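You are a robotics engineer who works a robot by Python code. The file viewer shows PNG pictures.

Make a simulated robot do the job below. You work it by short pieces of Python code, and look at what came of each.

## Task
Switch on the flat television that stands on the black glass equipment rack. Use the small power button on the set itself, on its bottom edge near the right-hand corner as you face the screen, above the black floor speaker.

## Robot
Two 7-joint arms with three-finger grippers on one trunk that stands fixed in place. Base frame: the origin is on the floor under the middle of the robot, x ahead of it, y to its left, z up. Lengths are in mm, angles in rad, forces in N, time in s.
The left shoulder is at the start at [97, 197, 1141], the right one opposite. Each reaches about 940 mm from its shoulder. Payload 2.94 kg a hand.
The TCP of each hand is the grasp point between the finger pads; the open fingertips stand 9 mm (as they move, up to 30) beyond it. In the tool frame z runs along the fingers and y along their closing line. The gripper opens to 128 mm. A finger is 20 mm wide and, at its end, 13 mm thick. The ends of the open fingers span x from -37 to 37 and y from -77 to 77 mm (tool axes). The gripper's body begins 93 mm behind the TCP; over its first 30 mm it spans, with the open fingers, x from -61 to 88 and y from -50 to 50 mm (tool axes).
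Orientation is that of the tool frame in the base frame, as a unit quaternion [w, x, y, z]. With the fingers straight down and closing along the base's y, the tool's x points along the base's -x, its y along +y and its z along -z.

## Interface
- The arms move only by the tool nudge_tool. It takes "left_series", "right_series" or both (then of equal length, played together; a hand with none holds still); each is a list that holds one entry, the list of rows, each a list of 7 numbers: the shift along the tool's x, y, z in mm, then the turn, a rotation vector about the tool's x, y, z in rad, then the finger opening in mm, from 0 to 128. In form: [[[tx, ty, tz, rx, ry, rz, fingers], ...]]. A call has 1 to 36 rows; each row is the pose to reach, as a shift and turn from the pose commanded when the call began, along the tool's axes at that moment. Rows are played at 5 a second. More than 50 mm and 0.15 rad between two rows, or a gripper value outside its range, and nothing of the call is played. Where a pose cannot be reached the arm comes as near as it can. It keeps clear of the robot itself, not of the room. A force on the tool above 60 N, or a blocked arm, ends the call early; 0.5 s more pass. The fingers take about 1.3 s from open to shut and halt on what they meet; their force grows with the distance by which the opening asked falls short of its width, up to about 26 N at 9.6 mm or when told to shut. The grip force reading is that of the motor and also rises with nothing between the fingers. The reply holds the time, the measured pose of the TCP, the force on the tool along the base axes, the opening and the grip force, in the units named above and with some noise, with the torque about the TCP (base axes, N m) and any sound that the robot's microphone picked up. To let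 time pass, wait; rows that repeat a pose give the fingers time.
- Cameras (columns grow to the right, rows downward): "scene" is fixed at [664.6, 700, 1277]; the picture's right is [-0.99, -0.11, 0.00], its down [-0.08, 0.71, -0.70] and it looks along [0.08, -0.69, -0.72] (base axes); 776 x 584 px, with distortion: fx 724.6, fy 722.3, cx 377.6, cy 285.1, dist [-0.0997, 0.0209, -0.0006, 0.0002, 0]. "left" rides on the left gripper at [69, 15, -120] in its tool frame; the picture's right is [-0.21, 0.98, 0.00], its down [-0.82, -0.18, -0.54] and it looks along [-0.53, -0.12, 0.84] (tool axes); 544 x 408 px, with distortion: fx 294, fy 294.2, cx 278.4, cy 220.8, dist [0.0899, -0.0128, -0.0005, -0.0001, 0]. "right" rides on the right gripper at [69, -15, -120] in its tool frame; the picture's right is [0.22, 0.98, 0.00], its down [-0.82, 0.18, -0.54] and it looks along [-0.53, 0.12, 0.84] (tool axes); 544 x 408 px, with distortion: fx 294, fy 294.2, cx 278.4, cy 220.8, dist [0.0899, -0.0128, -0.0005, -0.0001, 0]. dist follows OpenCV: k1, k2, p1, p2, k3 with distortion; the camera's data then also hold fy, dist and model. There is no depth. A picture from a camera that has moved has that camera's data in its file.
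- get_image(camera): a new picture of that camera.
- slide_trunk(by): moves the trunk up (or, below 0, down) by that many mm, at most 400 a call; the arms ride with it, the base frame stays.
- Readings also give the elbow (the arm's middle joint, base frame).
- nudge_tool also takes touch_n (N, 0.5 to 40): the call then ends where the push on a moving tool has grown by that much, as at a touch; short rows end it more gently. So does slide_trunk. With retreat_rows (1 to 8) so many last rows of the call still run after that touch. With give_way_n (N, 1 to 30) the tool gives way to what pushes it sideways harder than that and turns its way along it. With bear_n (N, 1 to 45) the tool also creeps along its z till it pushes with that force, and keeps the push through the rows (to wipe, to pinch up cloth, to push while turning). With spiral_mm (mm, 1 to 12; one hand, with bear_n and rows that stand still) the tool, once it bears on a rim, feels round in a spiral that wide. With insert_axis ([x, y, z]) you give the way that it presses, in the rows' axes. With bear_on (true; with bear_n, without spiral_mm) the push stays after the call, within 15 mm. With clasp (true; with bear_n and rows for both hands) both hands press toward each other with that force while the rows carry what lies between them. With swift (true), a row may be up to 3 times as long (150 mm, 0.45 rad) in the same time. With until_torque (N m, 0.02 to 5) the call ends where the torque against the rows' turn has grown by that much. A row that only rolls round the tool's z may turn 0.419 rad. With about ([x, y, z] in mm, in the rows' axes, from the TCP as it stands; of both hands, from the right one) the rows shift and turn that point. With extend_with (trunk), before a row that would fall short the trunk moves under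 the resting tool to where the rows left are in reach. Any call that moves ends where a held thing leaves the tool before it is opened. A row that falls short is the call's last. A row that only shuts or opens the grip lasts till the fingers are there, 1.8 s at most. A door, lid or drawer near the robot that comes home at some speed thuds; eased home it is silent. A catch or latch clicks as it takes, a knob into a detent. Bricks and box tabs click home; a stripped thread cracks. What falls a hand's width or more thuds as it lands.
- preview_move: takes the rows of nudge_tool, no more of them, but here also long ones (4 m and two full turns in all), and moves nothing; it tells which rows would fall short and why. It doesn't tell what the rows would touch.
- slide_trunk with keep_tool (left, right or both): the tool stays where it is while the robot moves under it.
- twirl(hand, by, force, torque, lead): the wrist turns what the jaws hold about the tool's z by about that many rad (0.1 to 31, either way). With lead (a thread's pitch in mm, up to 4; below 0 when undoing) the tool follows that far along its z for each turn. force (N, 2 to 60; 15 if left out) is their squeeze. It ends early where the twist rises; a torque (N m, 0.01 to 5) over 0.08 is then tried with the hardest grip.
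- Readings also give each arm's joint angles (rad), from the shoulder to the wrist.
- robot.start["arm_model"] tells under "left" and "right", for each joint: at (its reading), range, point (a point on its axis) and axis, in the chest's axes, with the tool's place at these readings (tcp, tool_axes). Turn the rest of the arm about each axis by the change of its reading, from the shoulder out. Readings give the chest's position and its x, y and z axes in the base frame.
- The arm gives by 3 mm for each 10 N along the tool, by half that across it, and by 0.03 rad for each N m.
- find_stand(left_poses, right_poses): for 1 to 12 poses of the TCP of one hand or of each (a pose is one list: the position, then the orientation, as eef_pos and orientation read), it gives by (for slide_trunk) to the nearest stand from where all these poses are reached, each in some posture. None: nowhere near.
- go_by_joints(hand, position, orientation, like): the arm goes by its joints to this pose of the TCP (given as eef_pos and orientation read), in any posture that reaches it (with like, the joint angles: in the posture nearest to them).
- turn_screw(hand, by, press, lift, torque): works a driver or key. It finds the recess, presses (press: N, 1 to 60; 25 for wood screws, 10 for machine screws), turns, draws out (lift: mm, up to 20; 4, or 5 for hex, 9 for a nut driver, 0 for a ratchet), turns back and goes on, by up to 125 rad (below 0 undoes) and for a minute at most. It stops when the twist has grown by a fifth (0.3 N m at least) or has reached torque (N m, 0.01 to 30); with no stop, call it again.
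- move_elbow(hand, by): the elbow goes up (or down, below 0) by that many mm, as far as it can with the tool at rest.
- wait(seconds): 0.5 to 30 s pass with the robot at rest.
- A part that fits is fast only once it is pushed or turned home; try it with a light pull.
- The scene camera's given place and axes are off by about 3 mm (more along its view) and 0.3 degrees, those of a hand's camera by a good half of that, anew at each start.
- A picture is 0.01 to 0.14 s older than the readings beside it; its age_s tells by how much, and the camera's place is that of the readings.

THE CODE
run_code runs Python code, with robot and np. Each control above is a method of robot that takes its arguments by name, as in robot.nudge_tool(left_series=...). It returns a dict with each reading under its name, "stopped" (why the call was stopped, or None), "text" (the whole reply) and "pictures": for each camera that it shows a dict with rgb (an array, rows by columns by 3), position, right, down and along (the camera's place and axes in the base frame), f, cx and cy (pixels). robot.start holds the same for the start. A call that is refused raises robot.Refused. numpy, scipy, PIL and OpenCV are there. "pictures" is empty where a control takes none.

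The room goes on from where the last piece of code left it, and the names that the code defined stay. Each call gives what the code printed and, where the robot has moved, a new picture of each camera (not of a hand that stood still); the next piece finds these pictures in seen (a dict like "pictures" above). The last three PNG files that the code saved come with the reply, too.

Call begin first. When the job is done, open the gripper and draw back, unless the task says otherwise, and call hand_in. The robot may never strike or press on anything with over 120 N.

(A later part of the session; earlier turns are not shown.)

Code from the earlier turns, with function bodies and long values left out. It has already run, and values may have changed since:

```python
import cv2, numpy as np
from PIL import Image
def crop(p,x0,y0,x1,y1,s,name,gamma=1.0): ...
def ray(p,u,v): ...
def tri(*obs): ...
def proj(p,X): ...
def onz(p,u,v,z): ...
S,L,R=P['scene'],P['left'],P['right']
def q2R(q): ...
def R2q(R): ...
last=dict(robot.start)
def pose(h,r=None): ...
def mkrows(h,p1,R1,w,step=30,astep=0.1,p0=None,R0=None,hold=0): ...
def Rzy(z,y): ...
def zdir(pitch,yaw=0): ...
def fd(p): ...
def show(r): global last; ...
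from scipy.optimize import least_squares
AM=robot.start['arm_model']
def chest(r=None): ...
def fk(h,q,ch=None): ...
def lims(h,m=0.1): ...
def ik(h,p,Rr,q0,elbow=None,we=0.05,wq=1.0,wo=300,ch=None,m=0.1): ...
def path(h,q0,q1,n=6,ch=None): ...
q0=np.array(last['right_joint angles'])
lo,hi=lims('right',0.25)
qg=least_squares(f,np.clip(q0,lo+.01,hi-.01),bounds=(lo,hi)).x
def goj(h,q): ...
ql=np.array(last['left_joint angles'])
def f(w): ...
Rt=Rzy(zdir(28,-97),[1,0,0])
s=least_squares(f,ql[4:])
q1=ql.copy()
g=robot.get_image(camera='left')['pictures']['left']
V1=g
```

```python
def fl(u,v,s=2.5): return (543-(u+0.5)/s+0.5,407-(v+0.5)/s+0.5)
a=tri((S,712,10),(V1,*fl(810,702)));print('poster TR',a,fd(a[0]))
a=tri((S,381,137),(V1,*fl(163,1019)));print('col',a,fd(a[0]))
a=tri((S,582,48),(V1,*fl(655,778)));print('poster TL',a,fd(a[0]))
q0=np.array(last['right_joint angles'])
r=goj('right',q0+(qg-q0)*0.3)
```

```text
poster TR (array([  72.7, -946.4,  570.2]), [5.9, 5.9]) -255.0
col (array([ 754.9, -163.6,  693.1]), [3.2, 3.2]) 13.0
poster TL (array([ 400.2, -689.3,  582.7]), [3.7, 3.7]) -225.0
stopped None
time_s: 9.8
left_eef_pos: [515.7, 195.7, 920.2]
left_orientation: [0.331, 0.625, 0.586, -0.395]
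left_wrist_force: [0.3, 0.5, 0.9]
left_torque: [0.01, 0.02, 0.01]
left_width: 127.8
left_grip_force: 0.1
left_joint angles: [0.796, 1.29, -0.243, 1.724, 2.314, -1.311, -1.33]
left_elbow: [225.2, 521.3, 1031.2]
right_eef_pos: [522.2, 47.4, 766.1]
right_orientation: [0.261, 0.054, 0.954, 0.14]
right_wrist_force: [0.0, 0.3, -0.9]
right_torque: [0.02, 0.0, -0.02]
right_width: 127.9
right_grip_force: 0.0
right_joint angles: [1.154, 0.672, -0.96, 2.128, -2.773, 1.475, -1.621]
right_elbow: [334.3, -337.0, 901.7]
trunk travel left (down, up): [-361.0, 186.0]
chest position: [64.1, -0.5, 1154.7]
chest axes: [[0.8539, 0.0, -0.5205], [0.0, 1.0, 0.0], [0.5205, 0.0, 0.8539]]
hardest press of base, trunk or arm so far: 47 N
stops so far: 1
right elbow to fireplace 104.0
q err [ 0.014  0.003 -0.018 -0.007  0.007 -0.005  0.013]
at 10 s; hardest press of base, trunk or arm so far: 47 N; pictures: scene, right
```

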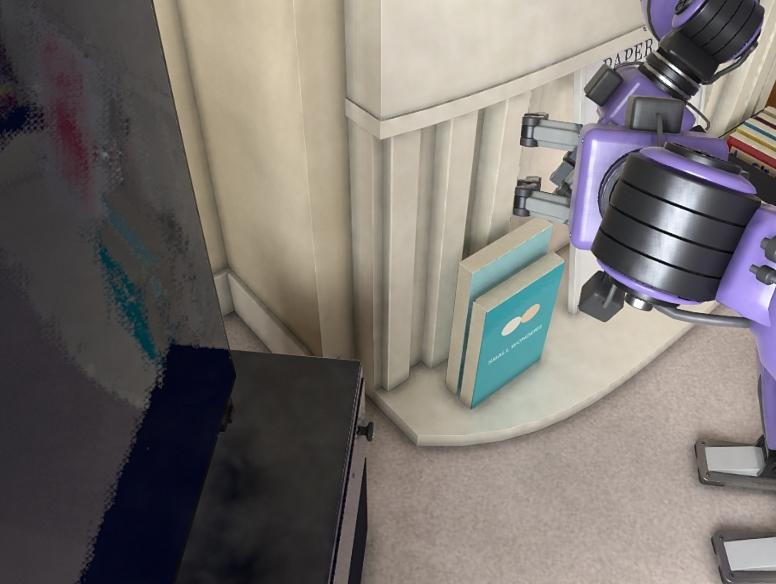

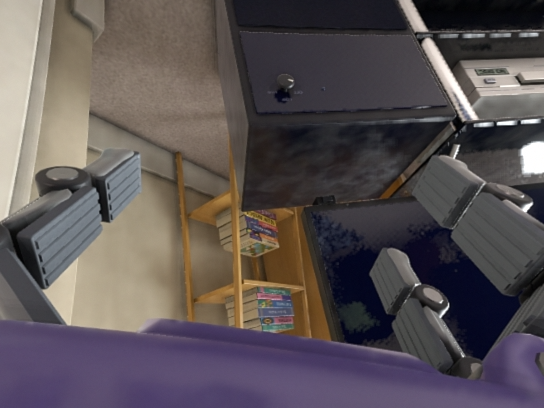

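```python
r=goj('right',qg)
ql=np.array(last['left_joint angles'])
for yaw,pit in [(0,40),(40,45),(70,50),(90,55)]:
    Rt=Rzy(zdir(pit,yaw),[-np.sin(np.radians(yaw)),np.cos(np.radians(yaw)),0])
    s=least_squares(f_:=lambda w:(fk('left',np.r_[ql[:4],w])[1]*Rt.inv()).as_rotvec(),ql[4:]);q1=np.r_[ql[:4],s.x];print(yaw,q1.round(2),s.cost)
    path('left',ql,q1,4)
```

```text
stopped None
time_s: 11.2
left_eef_pos: [515.7, 195.6, 920.2]
left_orientation: [0.331, 0.625, 0.586, -0.395]
left_wrist_force: [-0.6, -0.5, 0.8]
left_torque: [0.0, 0.0, -0.02]
left_width: 127.8
left_grip_force: 0.0
left_joint angles: [0.796, 1.29, -0.243, 1.724, 2.314, -1.311, -1.33]
left_elbow: [223.8, 521.5, 1029.4]
right_eef_pos: [542.5, 69.8, 722.4]
right_orientation: [0.099, 0.309, 0.886, 0.33]
right_wrist_force: [0.7, 0.8, -0.2]
right_torque: [0.03, -0.02, -0.01]
right_width: 127.9
right_grip_force: 0.0
right_joint angles: [0.81, 0.412, -0.503, 1.934, -2.608, 1.227, -1.62]
right_elbow: [224.1, -290.5, 812.3]
trunk travel left (down, up): [-361.0, 186.0]
chest position: [64.2, -0.6, 1154.3]
chest axes: [[0.8536, 0.0, -0.5209], [0.0, 1.0, 0.0001], [0.5209, -0.0001, 0.8536]]
hardest press of base, trunk or arm so far: 47 N
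stops so far: 1
right elbow to fireplace 205.0
q err [ 0.003  0.01  -0.008  0.006  0.004 -0.004  0.013]
0 [ 0.8   1.29 -0.24  1.72  0.81 -0.84  0.61] 2.5216834287242347e-20
0.0 elb [ 227.  519. 1029.] 875.0 wr [ 544.  403. 1032.] tcp [517. 194. 920.] z [-0.11 -0.88 -0.47] x [ 0.    0.47 -0.88]
0.33 elb [ 227.  519. 1029.] 875.0 wr [ 544.  403. 1032.] tcp [588. 256. 850.] z [ 0.19 -0.62 -0.76] x [-0.46  0.63 -0.62]
0.67 elb [ 227.  519. 1029.] 875.0 wr [ 544.  403. 1032.] tcp [663. 336. 837.] z [ 0.5  -0.28 -0.82] x [-0.74  0.36 -0.57]
1.0 elb [ 227.  519. 1029.] 875.0 wr [ 544.  403. 1032.] tcp [726. 403. 879.] z [ 0.77 -0.   -0.64] x [-0.64  0.   -0.77]
40 [ 0.8   1.29 -0.24  1.72  0.53 -1.3   1.23] 1.0617075334567031e-23
0.0 elb [ 227.  519. 1029.] 875.0 wr [ 544.  403. 1032.] tcp [517. 194. 920.] z [-0.11 -0.88 -0.47] x [ 0.    0.47 -0.88]
0.33 elb [ 227.  519. 1029.] 875.0 wr [ 544.  403. 1032.] tcp [563. 281. 828.] z [ 0.08 -0.51 -0.86] x [-0.63  0.64 -0.44]
0.67 elb [ 227.  519. 1029.] 875.0 wr [ 544.  403. 1032.] tcp [621. 400. 807.] z [ 0.33 -0.01 -0.94] x [-0.94  0.08 -0.33]
1.0 elb [ 227.  519. 1029.] 875.0 wr [ 544.  403. 1032.] tcp [672. 511. 864.] z [ 0.54  0.45 -0.71] x [-0.54 -0.45 -0.71]
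70 [ 0.8   1.29 -0.24  1.72  3.71  1.66 -1.52] 3.984217713564801e-19
0.0 elb [ 227.  519. 1029.] 875.0 wr [ 544.  403. 1032.] tcp [517. 194. 920.] z [-0.11 -0.88 -0.47] x [ 0.    0.47 -0.88]
0.33 elb [ 227.  519. 1029.] 875.0 wr [ 544.  403. 1032.] tcp [ 716.  239. 1036.] z [ 0.72 -0.69  0.02] x [-0.07 -0.09 -0.99]
0.67 elb [ 227.  519. 1029.] 875.0 wr [ 544.  403. 1032.] tcp [772. 445. 980.] z [ 0.96  0.18 -0.22] x [-0.11 -0.47 -0.87]
1.0 elb [ 227.  519. 1029.] 875.0 wr [ 544.  403. 1032.] tcp [596. 547. 850.] z [ 0.22  0.6  -0.77] x [-0.26 -0.72 -0.64]
90 [ 0.8   1.29 -0.24  1.72  3.83 -4.44 -1.22] 8.828462865071093e-31
0.0 elb [ 227.  519. 1029.] 875.0 wr [ 544.  403. 1032.] tcp [517. 194. 920.] z [-0.11 -0.88 -0.47] x [ 0.    0.47 -0.88]
0.33 elb [ 227.  519. 1029.] 875.0 wr [ 544.  403. 1032.] tcp [ 320.  321. 1024.] z [-0.94 -0.34 -0.03] x [-0.06  0.25 -0.97]
0.67 elb [ 227.  519. 1029.] 875.0 wr [ 544.  403. 1032.] tcp [358. 548. 995.] z [-0.78  0.61 -0.15] x [ 0.02 -0.22 -0.98]
1.0 elb [ 227.  519. 1029.] 875.0 wr [ 544.  403. 1032.] tcp [544. 539. 837.] z [ 0.    0.57 -0.82] x [-0.   -0.82 -0.57]
at 11 s; hardest press of base, trunk or arm so far: 47 N; pictures: scene, right
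```

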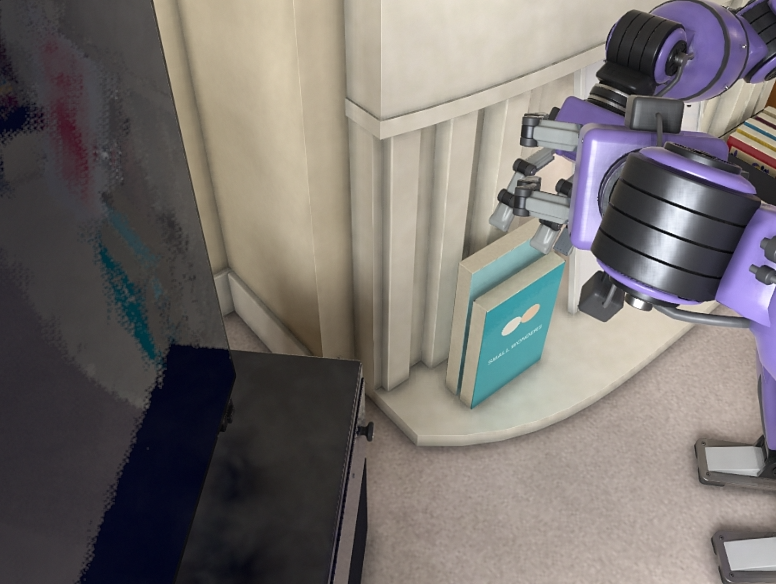

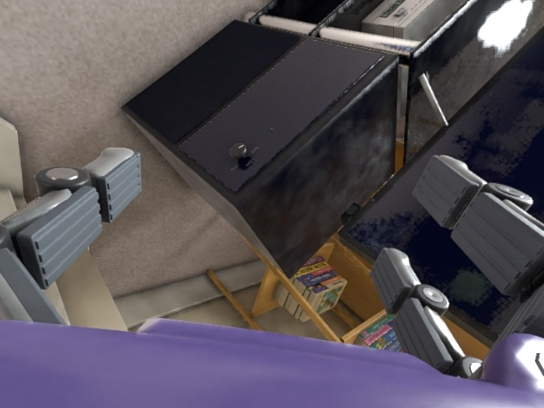

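```python
yaw,pit=100,65
Rt=Rzy(zdir(pit,yaw),[-np.sin(np.radians(yaw)),np.cos(np.radians(yaw)),0])
lo,hi=lims('left',0.05)
s=least_squares(lambda w:(fk('left',np.r_[ql[:4],w])[1]*Rt.inv()).as_rotvec(),[1.2,-1.6,1.8],bounds=(lo[4:],hi[4:]));q1=np.r_[ql[:4],s.x];print(yaw,q1.round(2),s.cost)
path('left',ql,q1,6)
qm=(ql+q1)/2
r=goj('left',qm)
if r['stopped'] is None: r=goj('left',q1)
g=robot.get_image(camera='left')['pictures']['left'];V2=g
Image.fromarray(cv2.resize(g['rgb'][::-1,::-1],None,fx=2.5,fy=2.5,interpolation=cv2.INTER_CUBIC)).save('a.png')
```

```text
100 [ 0.8   1.29 -0.24  1.72  0.89 -1.85  2.13] 2.3117337066947937e-20
0.0 elb [ 227.  519. 1029.] 875.0 wr [ 544.  403. 1032.] tcp [517. 194. 920.] z [-0.11 -0.88 -0.47] x [ 0.    0.47 -0.88]
0.2 elb [ 227.  519. 1029.] 875.0 wr [ 544.  403. 1032.] tcp [512. 237. 864.] z [-0.13 -0.7  -0.7 ] x [-0.55  0.64 -0.53]
0.4 elb [ 227.  519. 1029.] 875.0 wr [ 544.  403. 1032.] tcp [513. 295. 822.] z [-0.13 -0.45 -0.88] x [-0.93  0.36 -0.05]
0.6 elb [ 227.  519. 1029.] 875.0 wr [ 544.  403. 1032.] tcp [517. 363. 799.] z [-0.11 -0.17 -0.98] x [-0.95 -0.28  0.15]
0.8 elb [ 227.  519. 1029.] 875.0 wr [ 544.  403. 1032.] tcp [523. 434. 797.] z [-0.09  0.13 -0.99] x [-0.54 -0.84 -0.06]
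1.0 elb [ 227.  519. 1029.] 875.0 wr [ 544.  403. 1032.] tcp [526. 502. 816.] z [-0.07  0.42 -0.91] x [ 0.16 -0.89 -0.42]
stopped None
time_s: 13.8
left_eef_pos: [512.0, 328.8, 807.2]
left_orientation: [-0.058, 0.024, 0.985, -0.163]
left_wrist_force: [0.5, 0.5, -0.2]
left_torque: [-0.01, 0.0, 0.01]
left_width: 127.8
left_grip_force: 0.1
left_joint angles: [0.794, 1.299, -0.25, 1.724, 1.613, -1.571, 0.398]
left_elbow: [226.1, 518.9, 1035.5]
right_eef_pos: [542.7, 70.1, 722.1]
right_orientation: [0.099, 0.31, 0.887, 0.329]
right_wrist_force: [0.0, 0.2, -1.5]
right_torque: [0.01, -0.02, 0.04]
right_width: 127.9
right_grip_force: 0.1
right_joint angles: [0.81, 0.412, -0.506, 1.932, -2.609, 1.227, -1.62]
right_elbow: [224.1, -290.5, 812.3]
trunk travel left (down, up): [-361.0, 186.0]
chest position: [64.1, -0.5, 1154.6]
chest axes: [[0.8538, 0.0, -0.5206], [0.0, 1.0, 0.0], [0.5206, 0.0, 0.8538]]
hardest press of base, trunk or arm so far: 47 N
stops so far: 1
right elbow to fireplace 205.0
q err [-0.002  0.009 -0.007  0.     0.009  0.01  -0.   ]
stopped None
time_s: 16.4
left_eef_pos: [523.9, 501.6, 815.3]
left_orientation: [-0.138, 0.749, -0.626, -0.167]
left_wrist_force: [0.2, 0.6, -0.2]
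left_torque: [-0.01, 0.02, 0.0]
left_width: 127.8
left_grip_force: 0.0
left_joint angles: [0.796, 1.281, -0.241, 1.723, 0.887, -1.857, 2.128]
left_elbow: [225.5, 516.7, 1026.9]
right_eef_pos: [542.8, 70.0, 722.0]
right_orientation: [0.099, 0.31, 0.887, 0.329]
right_wrist_force: [-0.1, -0.3, 0.2]
right_torque: [0.03, 0.0, 0.0]
right_width: 127.9
right_grip_force: 0.1
right_joint angles: [0.808, 0.412, -0.506, 1.929, -2.609, 1.223, -1.621]
right_elbow: [224.4, -289.5, 816.2]
trunk travel left (down, up): [-361.0, 186.0]
chest position: [63.1, 0.1, 1155.3]
chest axes: [[0.8543, 0.0, -0.5198], [0.0, 1.0, 0.0], [0.5198, 0.0, 0.8543]]
hardest press of base, trunk or arm so far: 47 N
stops so far: 1
right elbow to fireplace 205.0
q err [ 0.    -0.009  0.002 -0.001 -0.007 -0.007  0.002]
at 16 s; hardest press of base, trunk or arm so far: 47 N; pictures: scene, left, a.png
```

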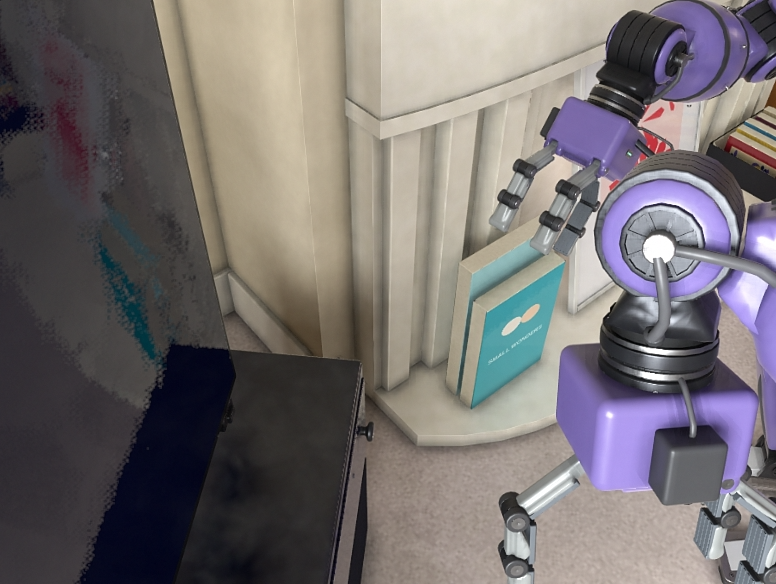

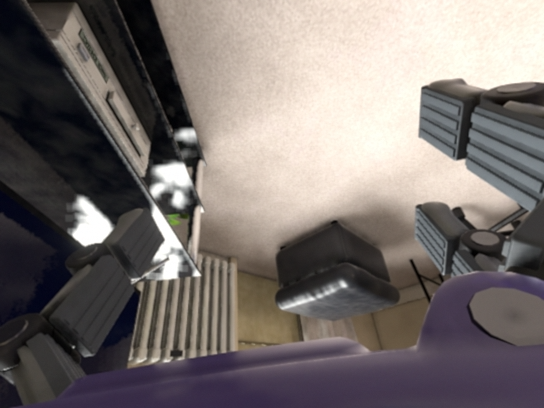

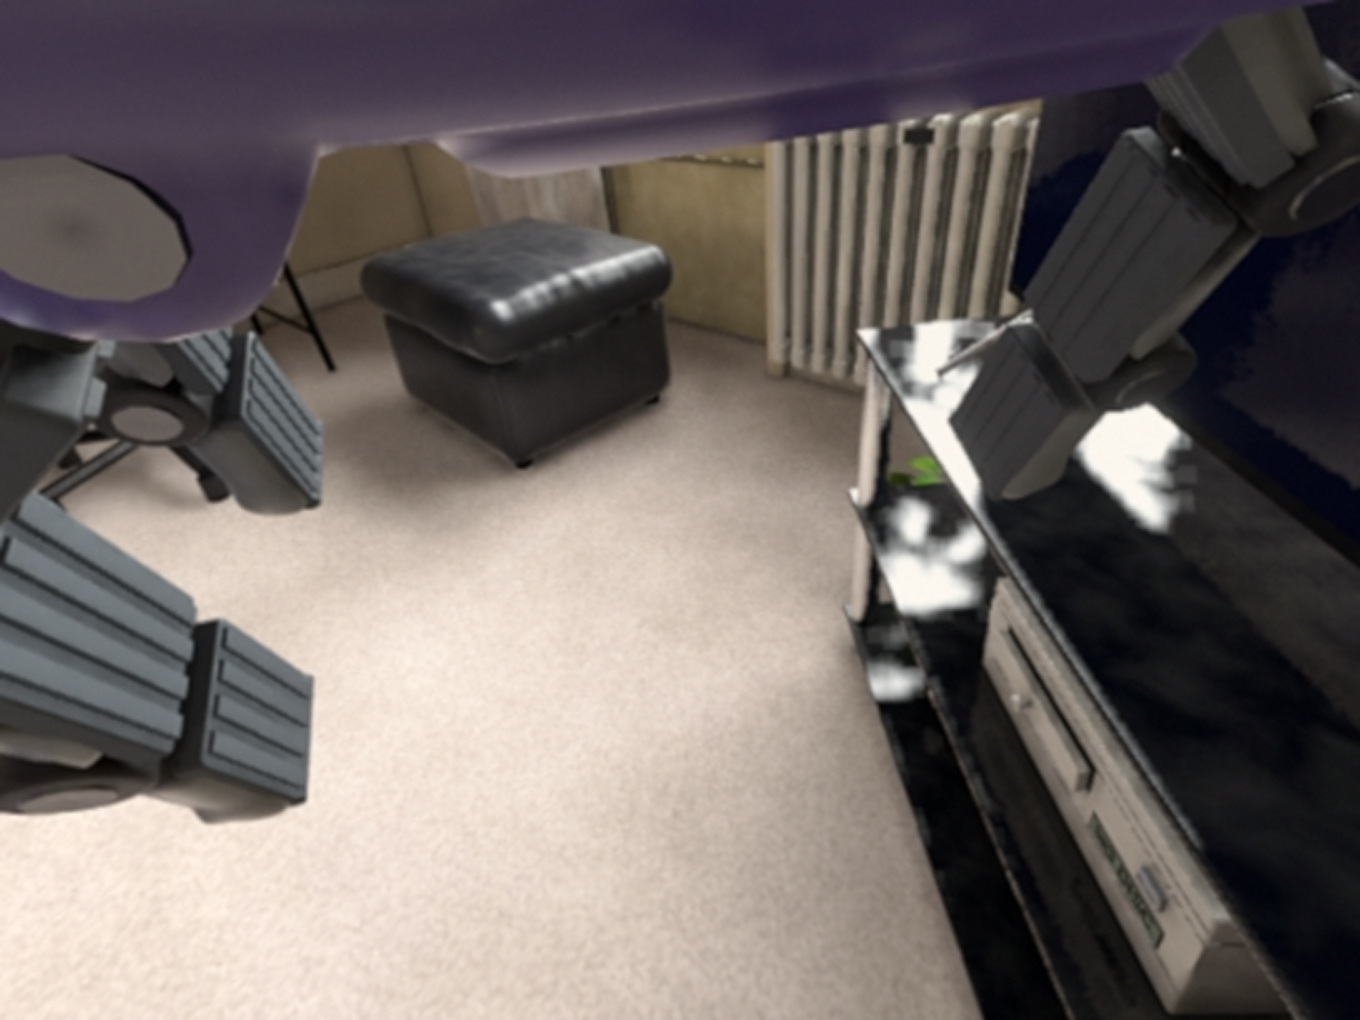

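```python
def brief(r):
    global last
    last={**last,**r}
    print('stopped',r['stopped'])
    for h in ('left','right'):
        print(h,last[h+'_eef_pos'],last[h+'_orientation'],'F',last[h+'_wrist_force'],'w',last[h+'_width'],'q',last[h+'_joint angles'],'elb',last[h+'_elbow'])
    print('chest',last['chest position'],last['chest axes'][0],'travel',last['trunk travel left (down, up)'],'fd',fd(last['right_elbow']))
    for l in r['text'].split('\n'):
        if not l.startswith(('left_','right_','time_s','trunk travel','chest ')) or 'mean' in l: print('  >',l)
show=brief
ql=np.array(last['left_joint angles'])
Rt=Rzy(zdir(65,0),[0,1,0])
s=least_squares(lambda w:(fk('left',np.r_[ql[:4],w])[1]*Rt.inv()).as_rotvec(),[1.0,-1.2,0.5],bounds=(lo[4:],hi[4:]));q1=np.r_[ql[:4],s.x]
path('left',ql,q1,3)
r=goj('left',q1)
r=robot.slide_trunk(by=-80);show(r)
```

```text
0.0 elb [ 226.  518. 1027.] 875.0 wr [ 543.  402. 1031.] tcp [525. 501. 816.] z [-0.08  0.42 -0.91] x [ 0.16 -0.89 -0.42]
0.5 elb [ 226.  518. 1027.] 875.0 wr [ 543.  402. 1031.] tcp [587. 454. 803.] z [ 0.18  0.22 -0.96] x [-0.63 -0.73 -0.29]
1.0 elb [ 226.  518. 1027.] 875.0 wr [ 543.  402. 1031.] tcp [644. 402. 816.] z [ 0.42 -0.   -0.91] x [-0.91  0.   -0.42]
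stopped None
left [641.9, 401.9, 815.5] [0.217, 0.002, 0.976, -0.002] F [0.5, -0.3, -0.3] w 127.8 q [0.789, 1.278, -0.227, 1.724, 1.063, -1.222, 0.461] elb [222.4, 516.1, 1025.7]
right [542.6, 70.1, 722.1] [0.099, 0.31, 0.887, 0.329] F [-0.3, -0.4, 0.0] w 127.9 q [0.81, 0.414, -0.506, 1.93, -2.609, 1.225, -1.621] elb [226.0, -289.9, 814.4]
chest [62.8, 0.0, 1155.1] [0.854, 0.0, -0.5202] travel [-361.0, 186.0] fd 204.0
  > hardest press of base, trunk or arm so far: 47 N
  > stops so far: 1
q err [-0.007 -0.003  0.014  0.001  0.002 -0.004 -0.01 ]
stopped None
left [642.4, 401.7, 736.6] [0.218, 0.001, 0.976, 0.0] F [-0.1, 1.2, 0.4] w 127.8 q [0.764, 1.246, -0.105, 1.77, 1.014, -1.267, 0.45] elb [221.9, 517.1, 931.5]
right [541.7, 69.0, 642.4] [0.1, 0.309, 0.886, 0.329] F [0.3, -0.2, -1.0] w 127.9 q [1.016, 0.667, -0.768, 1.974, -2.574, 1.063, -1.311] elb [293.3, -348.6, 787.5]
chest [76.4, 0.7, 1080.4] [0.8148, 0.0, -0.5797] travel [-281.0, 266.0] fd 118.0
  > hardest press of base, trunk or arm so far: 47 N
  > stops so far: 1
at 21 s; hardest press of base, trunk or arm so far: 47 N; pictures: scene, right, left
```

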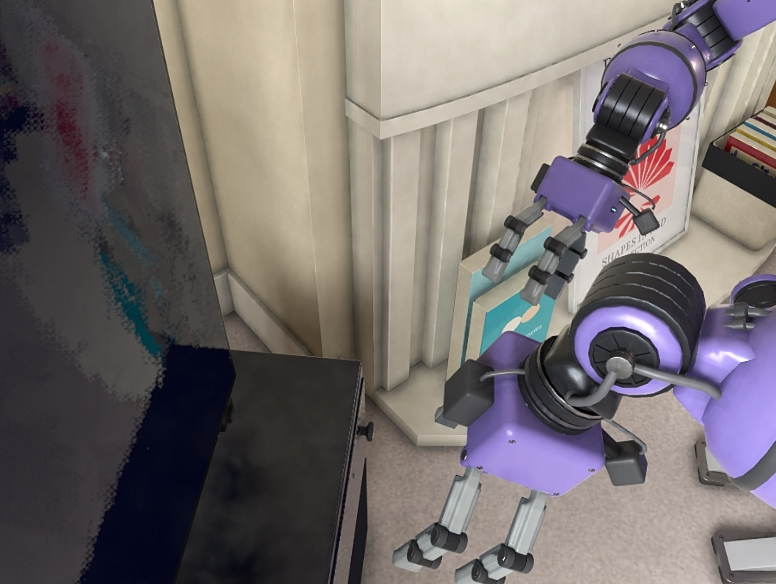

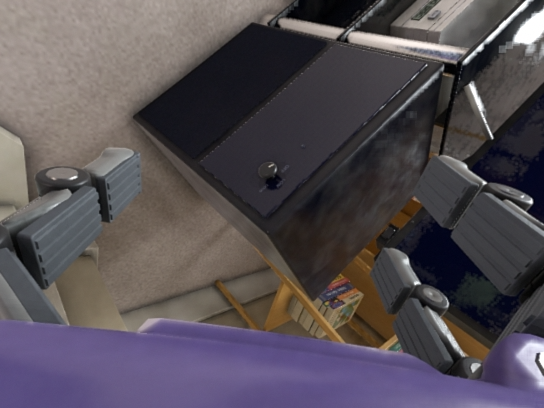

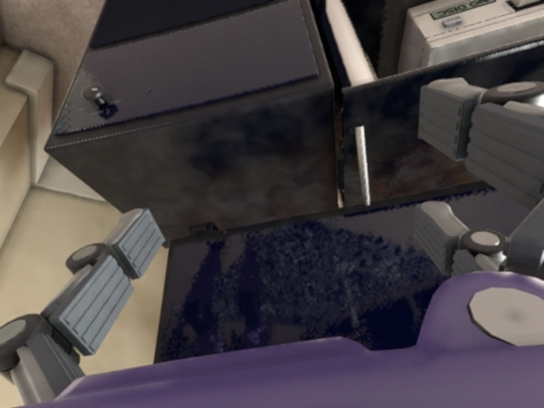

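```python
S2=seen['scene']
print('poster bottom',onz(S2,573,313,40),fd(onz(S2,573,313,40)),onz(S2,686,237,40),fd(onz(S2,686,237,40)))
print('rack corner',tri((seen['left'],338,87),(seen['right'],462,62)))
def tuck():
    q0=np.array(last['right_joint angles'])
    p,Rr,pts=fk('right',q0)
    q=ik('right',p,Rr,q0,elbow=np.array([215,-275,pts[3][2]-60]),we=0.3,wq=3,wo=60,m=0.2)
    path('right',q0,q,3)
    return q
q=tuck()
```

```text
poster bottom [ 339.6 -460.2   40. ] -1.0 [  21.5 -763.3   40. ] -74.0
rack corner (array([748.6, 470.9, 517.3]), [2.4, 2.4])
0.0 elb [ 292. -349.  787.] 119.0 wr [451. -54. 825.] tcp [542.  71. 643.] z [ 0.38  0.52 -0.76] x [-0.79  0.61  0.03]
0.5 elb [ 257. -313.  752.] 168.0 wr [451. -48. 828.] tcp [543.  79. 649.] z [ 0.39  0.53 -0.75] x [-0.8   0.61  0.02]
1.0 elb [ 216. -275.  725.] 222.0 wr [451. -54. 824.] tcp [542.  71. 643.] z [ 0.38  0.52 -0.76] x [-0.79  0.61  0.03]
at 21 s; hardest press of base, trunk or arm so far: 47 N; pictures: none, as the robot has not moved
```

```python
r=goj('right',q)
if r['stopped'] is None:
    r=robot.slide_trunk(by=-70);show(r)
```

```text
stopped None
left [641.7, 403.4, 735.5] [0.218, 0.001, 0.976, 0.0] F [-0.7, 0.6, 0.0] w 127.8 q [0.764, 1.244, -0.108, 1.768, 1.014, -1.265, 0.45] elb [222.3, 516.8, 931.5]
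right [542.3, 68.6, 642.4] [0.101, 0.306, 0.886, 0.333] F [0.4, -0.5, -0.1] w 127.9 q [0.831, 0.415, -0.485, 1.967, -2.635, 1.227, -1.637] elb [222.2, -287.8, 732.4]
chest [76.6, 0.9, 1080.6] [0.8148, -0.0001, -0.5797] travel [-281.0, 266.0] fd 208.0
  > hardest press of base, trunk or arm so far: 47 N
  > stops so far: 1
q err [ 0.015  0.043 -0.033  0.002  0.019 -0.028  0.036]
stopped None
left [643.1, 402.9, 666.9] [0.218, 0.001, 0.976, 0.0] F [-0.4, -0.9, -0.8] w 127.8 q [0.738, 1.244, -0.016, 1.822, 1.002, -1.29, 0.454] elb [226.3, 519.8, 857.6]
right [541.7, 70.1, 573.2] [0.104, 0.31, 0.885, 0.332] F [-0.4, -0.4, 0.0] w 127.9 q [1.028, 0.675, -0.749, 2.023, -2.618, 1.082, -1.299] elb [293.3, -352.2, 710.1]
chest [93.8, 0.2, 1011.0] [0.777, 0.0, -0.6295] travel [-211.0, 336.0] fd 115.0
  > hardest press of base, trunk or arm so far: 47 N
  > stops so far: 1
at 23 s; hardest press of base, trunk or arm so far: 47 N; pictures: scene, right, left
```

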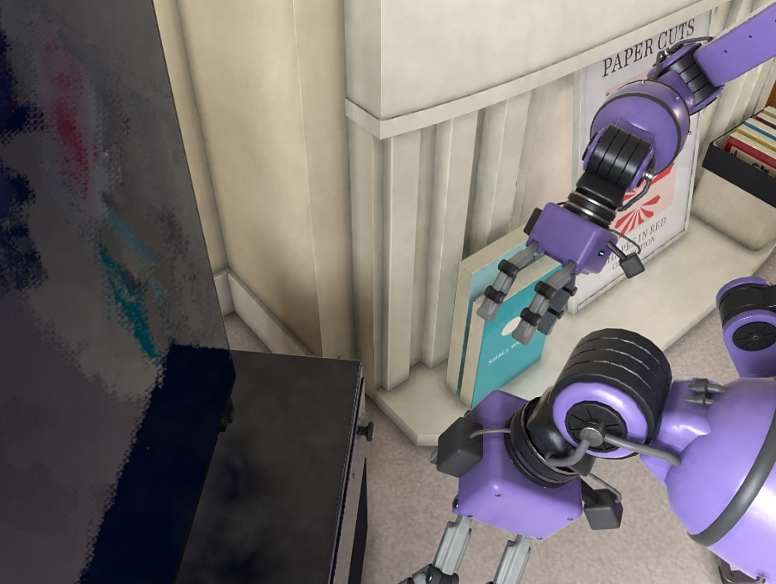

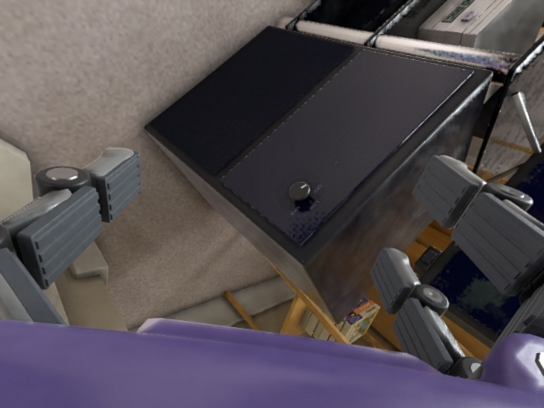

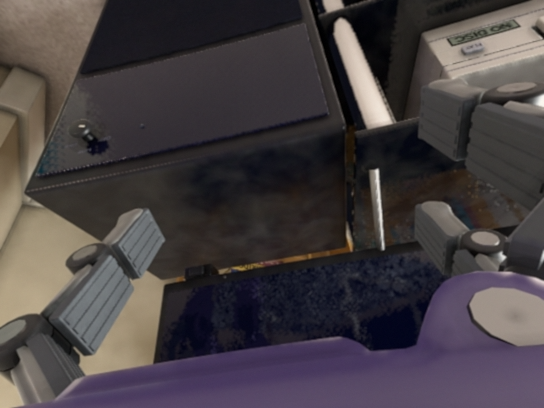

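```python
for by in (-70,-60):
    r=goj('right',tuck())
    if r['stopped']: break
    r=robot.slide_trunk(by=by,keep_tool='left');show(r)
    if r['stopped'] or fd(last['right_elbow'])<95: break
if not r['stopped']: r=goj('right',tuck())
```

```text
0.0 elb [ 295. -351.  708.] 115.0 wr [450. -55. 753.] tcp [543.  70. 573.] z [ 0.39  0.53 -0.76] x [-0.79  0.62  0.02]
0.5 elb [ 258. -314.  674.] 166.0 wr [451. -50. 756.] tcp [544.  78. 578.] z [ 0.39  0.54 -0.75] x [-0.8   0.61  0.02]
1.0 elb [ 216. -275.  648.] 222.0 wr [452. -58. 752.] tcp [543.  70. 573.] z [ 0.38  0.54 -0.75] x [-0.79  0.61  0.04]
stopped None
left [642.8, 402.8, 665.1] [0.217, 0.001, 0.976, 0.0] F [-0.7, 0.3, 0.0] w 127.8 q [0.738, 1.244, -0.016, 1.82, 1.002, -1.29, 0.454] elb [226.2, 518.6, 854.2]
right [541.3, 69.6, 573.8] [0.097, 0.306, 0.885, 0.337] F [0.2, -0.4, 0.0] w 127.9 q [0.85, 0.417, -0.468, 2.009, -2.646, 1.237, -1.641] elb [226.8, -289.0, 656.7]
chest [94.3, 0.3, 1010.8] [0.7766, 0.0, -0.63] travel [-211.0, 336.0] fd 205.0
  > hardest press of base, trunk or arm so far: 47 N
  > stops so far: 1
q err [ 0.022  0.046 -0.039  0.001  0.016 -0.025  0.049]
stopped None
left [642.8, 402.6, 666.4] [0.217, 0.001, 0.976, 0.0] F [0.0, 0.4, -0.5] w 127.8 q [0.721, 1.374, 0.175, 1.939, 1.136, -1.395, 0.503] elb [240.6, 535.2, 819.0]
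right [542.7, 70.2, 503.3] [0.098, 0.307, 0.885, 0.337] F [0.0, 0.0, 0.4] w 127.9 q [1.045, 0.689, -0.719, 2.094, -2.637, 1.117, -1.297] elb [303.5, -356.9, 623.0]
chest [116.9, 0.9, 935.1] [0.7311, 0.0, -0.6823] travel [-141.0, 406.0] fd 105.0
  > hardest press of base, trunk or arm so far: 47 N
  > stops so far: 1
0.0 elb [ 303. -353.  624.] 108.0 wr [453. -57. 683.] tcp [544.  71. 504.] z [ 0.38  0.54 -0.75] x [-0.79  0.61  0.03]
0.5 elb [ 263. -315.  590.] 163.0 wr [454. -53. 685.] tcp [545.  79. 509.] z [ 0.38  0.56 -0.74] x [-0.8   0.6   0.03]
1.0 elb [ 217. -274.  565.] 222.0 wr [455. -63. 679.] tcp [544.  71. 504.] z [ 0.37  0.56 -0.74] x [-0.8   0.6   0.05]
stopped None
left [642.8, 402.7, 666.2] [0.217, 0.001, 0.976, 0.0] F [0.7, 0.1, -0.6] w 127.8 q [0.721, 1.372, 0.175, 1.937, 1.134, -1.395, 0.503] elb [237.9, 534.9, 817.8]
right [543.2, 70.2, 503.8] [0.09, 0.302, 0.882, 0.351] F [-0.4, 0.8, -0.2] w 127.9 q [0.855, 0.414, -0.431, 2.077, -2.646, 1.253, -1.667] elb [228.9, -288.5, 571.1]
chest [116.7, 0.9, 935.5] [0.7314, 0.0, -0.682] travel [-141.0, 406.0] fd 204.0
  > hardest press of base, trunk or arm so far: 47 N
  > stops so far: 1
q err [ 0.018  0.045 -0.033 -0.001  0.016 -0.027  0.045]
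stopped None
left [643.2, 402.8, 666.7] [0.218, 0.001, 0.976, 0.0] F [0.9, 0.8, 0.3] w 127.8 q [0.703, 1.454, 0.375, 1.997, 1.253, -1.504, 0.524] elb [253.2, 544.6, 784.0]
right [542.1, 70.1, 444.0] [0.093, 0.302, 0.881, 0.351] F [0.2, -0.1, 0.3] w 127.9 q [1.03, 0.688, -0.675, 2.154, -2.648, 1.129, -1.323] elb [302.5, -356.6, 550.1]
chest [136.1, -0.3, 871.2] [0.6936, 0.0, -0.7204] travel [-81.0, 466.0] fd 106.0
  > hardest press of base, trunk or arm so far: 47 N
  > stops so far: 1
0.0 elb [ 301. -356.  550.] 107.0 wr [453. -64. 621.] tcp [543.  70. 446.] z [ 0.38  0.56 -0.74] x [-0.8   0.6   0.05]
0.5 elb [ 261. -316.  518.] 163.0 wr [455. -61. 623.] tcp [545.  77. 451.] z [ 0.38  0.58 -0.72] x [-0.81  0.59  0.05]
1.0 elb [ 216. -273.  496.] 224.0 wr [456. -69. 618.] tcp [543.  70. 446.] z [ 0.37  0.58 -0.72] x [-0.81  0.59  0.06]
stopped None
left [643.6, 403.4, 665.2] [0.217, 0.001, 0.976, 0.0] F [0.2, 0.0, 0.0] w 127.8 q [0.702, 1.454, 0.375, 1.997, 1.253, -1.504, 0.524] elb [253.2, 543.2, 781.3]
right [541.9, 68.1, 444.7] [0.088, 0.297, 0.88, 0.36] F [-0.3, 0.3, -0.1] w 127.9 q [0.855, 0.414, -0.412, 2.142, -2.656, 1.267, -1.682] elb [224.1, -286.5, 497.7]
chest [136.4, -0.3, 870.9] [0.6932, 0.0, -0.7208] travel [-81.0, 466.0] fd 208.0
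  > hardest press of base, trunk or arm so far: 47 N
  > stops so far: 1
q err [ 0.019  0.052 -0.039  0.004  0.006 -0.028  0.051]
at 30 s; hardest press of base, trunk or arm so far: 47 N; pictures: scene, right
```

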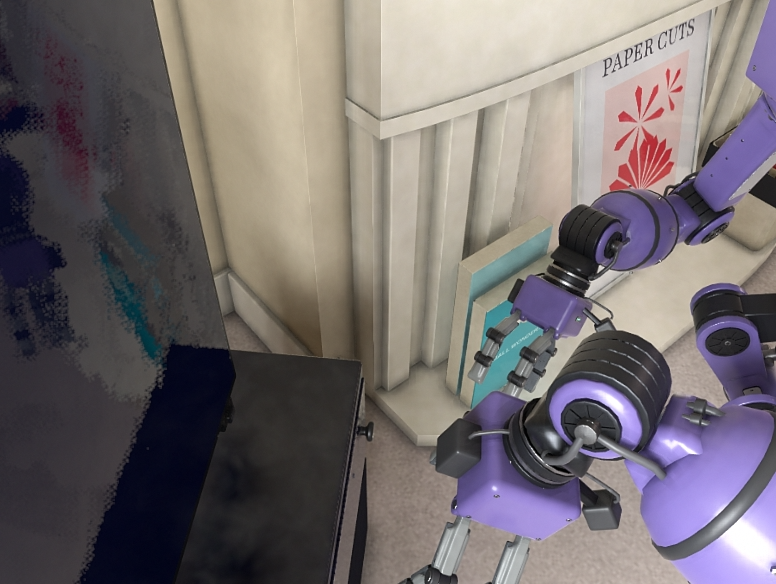

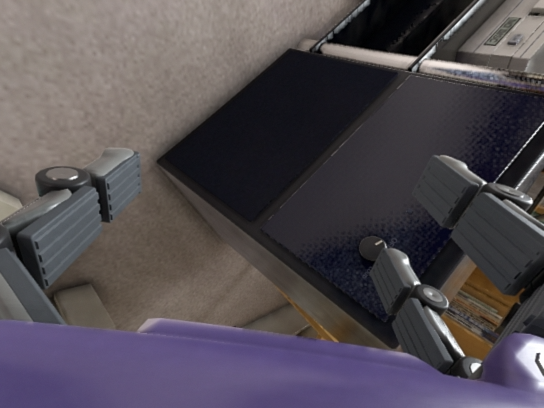

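```python
def mv(p,Rr,w=128,step=20,astep=0.08,hold=0,**kw):
    rows=mkrows('left',p,Rr,w,step=step,astep=astep,hold=hold)
    t=robot.preview_move(left_series=[rows])['text']
    if 'every row is in reach' not in t: print('PREVIEW',t);return None
    r=robot.nudge_tool(left_series=[rows],**kw);show(r);return r
def snap(h='left',n=4):
    gs=[robot.get_image(camera=h)['pictures'][h] for _ in range(n)]
    g=dict(gs[-1]);g['rgb']=np.mean([a['rgb'] for a in gs],0).astype(np.uint8)
    for k in ('position','right','down','along'): g[k]=np.mean([a[k] for a in gs],0)
    return g
r=mv([700,280,585],Rzy(zdir(20),[0,1,0]))
V3=snap()
Image.fromarray(cv2.resize(((V3['rgb'][::-1,::-1]/255.)**0.6*255).astype(np.uint8),None,fx=2.5,fy=2.5,interpolation=cv2.INTER_CUBIC)).save('a.png')
print(proj(V3,[888,247,573]),V3['position'])
```

```text
stopped None
left [697.6, 280.2, 585.1] [0.572, -0.001, 0.82, 0.001] F [0.1, -0.7, -0.6] w 127.8 q [0.653, 0.855, 0.033, 2.213, 0.044, -0.897, 0.778] elb [191.7, 449.4, 584.6]
right [541.9, 69.0, 445.3] [0.086, 0.298, 0.879, 0.362] F [0.3, -0.6, 0.3] w 127.9 q [0.857, 0.414, -0.412, 2.142, -2.649, 1.267, -1.677] elb [224.1, -286.5, 497.7]
chest [136.3, -0.3, 870.9] [0.6933, 0.0, -0.7206] travel [-81.0, 466.0] fd 208.0
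  > left joints allow a turn about the tool's z of: [5.061, -1.92]
  > hardest press of base, trunk or arm so far: 47 N
  > stops so far: 1
[258.7 169.3] [560.4 294.6 564.5]
at 32 s; hardest press of base, trunk or arm so far: 47 N; pictures: scene, left, a.png
```

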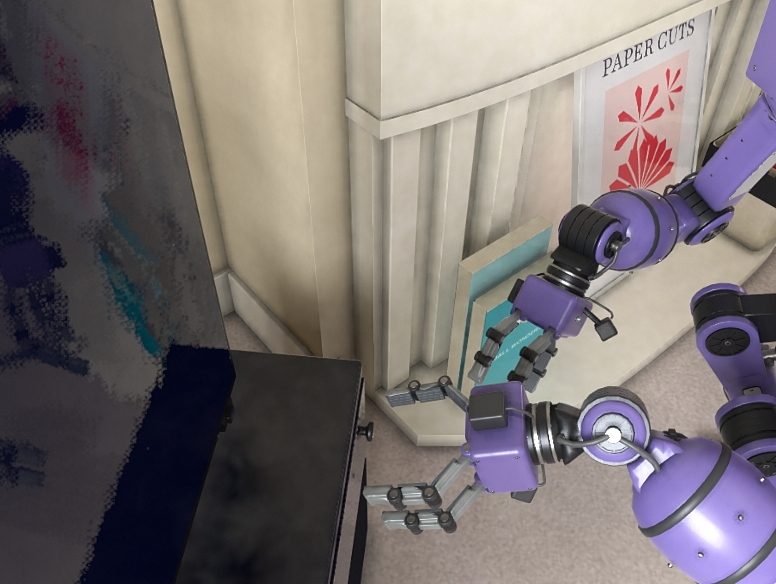

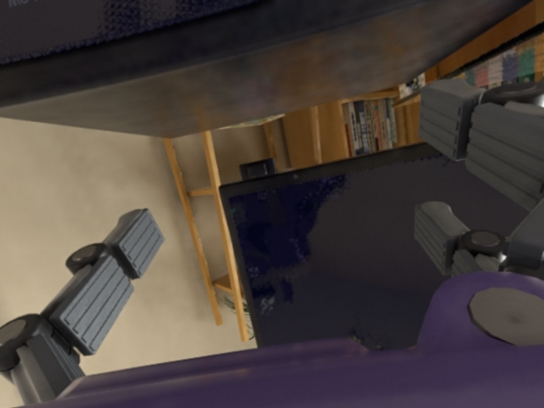

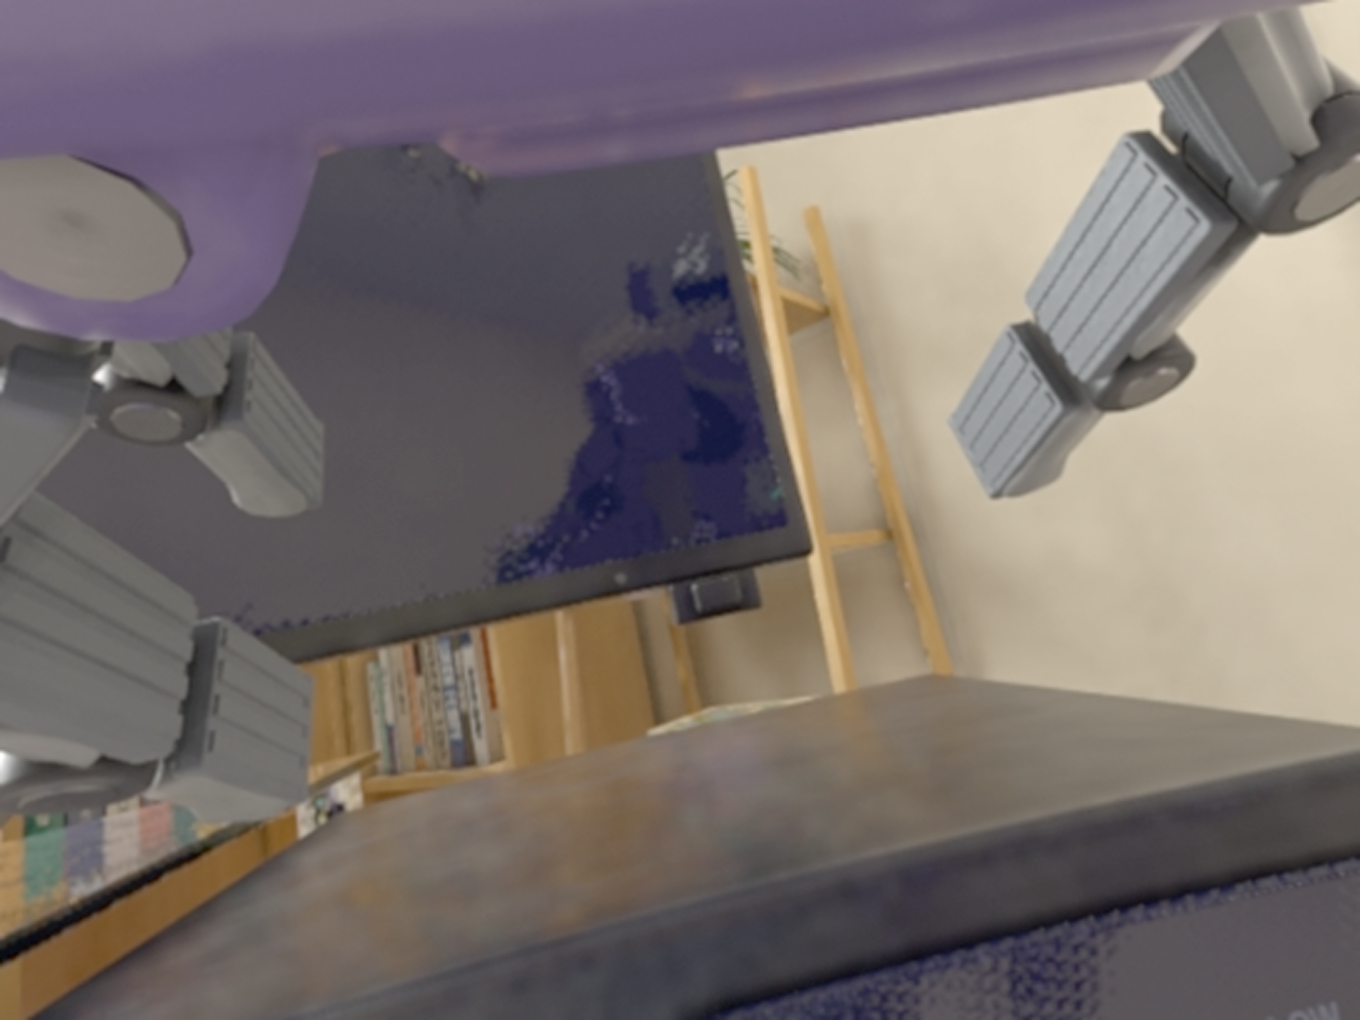

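```python
def cropf(p,c,hw,hh,s,name,gamma=0.5):
    u,v=proj(p,c);u=int(u);v=int(v)
    im=p['rgb'][v-hh:v+hh,u-hw:u+hw].astype(np.float32)/255
    im=(im**gamma*255).astype(np.uint8)[::-1,::-1]
    im=cv2.resize(im,None,fx=s,fy=s,interpolation=cv2.INTER_CUBIC)
    Image.fromarray(im).save(name)
    return lambda a,b:(u+hw-(a+0.5)/s-0.5,v+hh-(b+0.5)/s-0.5)
B=np.array([888,247,573.])
m3=cropf(V3,B,50,35,12,'b.png')
r=mv([790,265,595],Rzy(zdir(12),[0,1,0]),touch_n=8)
V4=snap()
m4=cropf(V4,B,60,40,10,'c.png')
print(V4['position'])
```

```text
stopped None
left [792.0, 264.4, 594.7] [0.63, 0.0, 0.776, 0.001] F [-0.6, 0.6, -1.6] w 127.8 q [0.88, 0.757, -0.042, 1.943, -0.091, -0.717, 0.766] elb [263.2, 402.2, 564.0]
right [542.0, 69.0, 445.0] [0.085, 0.298, 0.88, 0.361] F [0.3, 0.8, -0.8] w 127.9 q [0.855, 0.414, -0.412, 2.14, -2.649, 1.265, -1.679] elb [224.1, -286.5, 497.7]
chest [136.4, -0.3, 871.1] [0.6933, 0.0, -0.7207] travel [-81.0, 466.0] fd 208.0
  > left joints allow a turn about the tool's z of: [5.236, -4.189]
  > hardest press of base, trunk or arm so far: 47 N
  > stops so far: 1
[660.1 278.7 553.6]
at 37 s; hardest press of base, trunk or arm so far: 47 N; pictures: scene, left, b.png, c.png
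```

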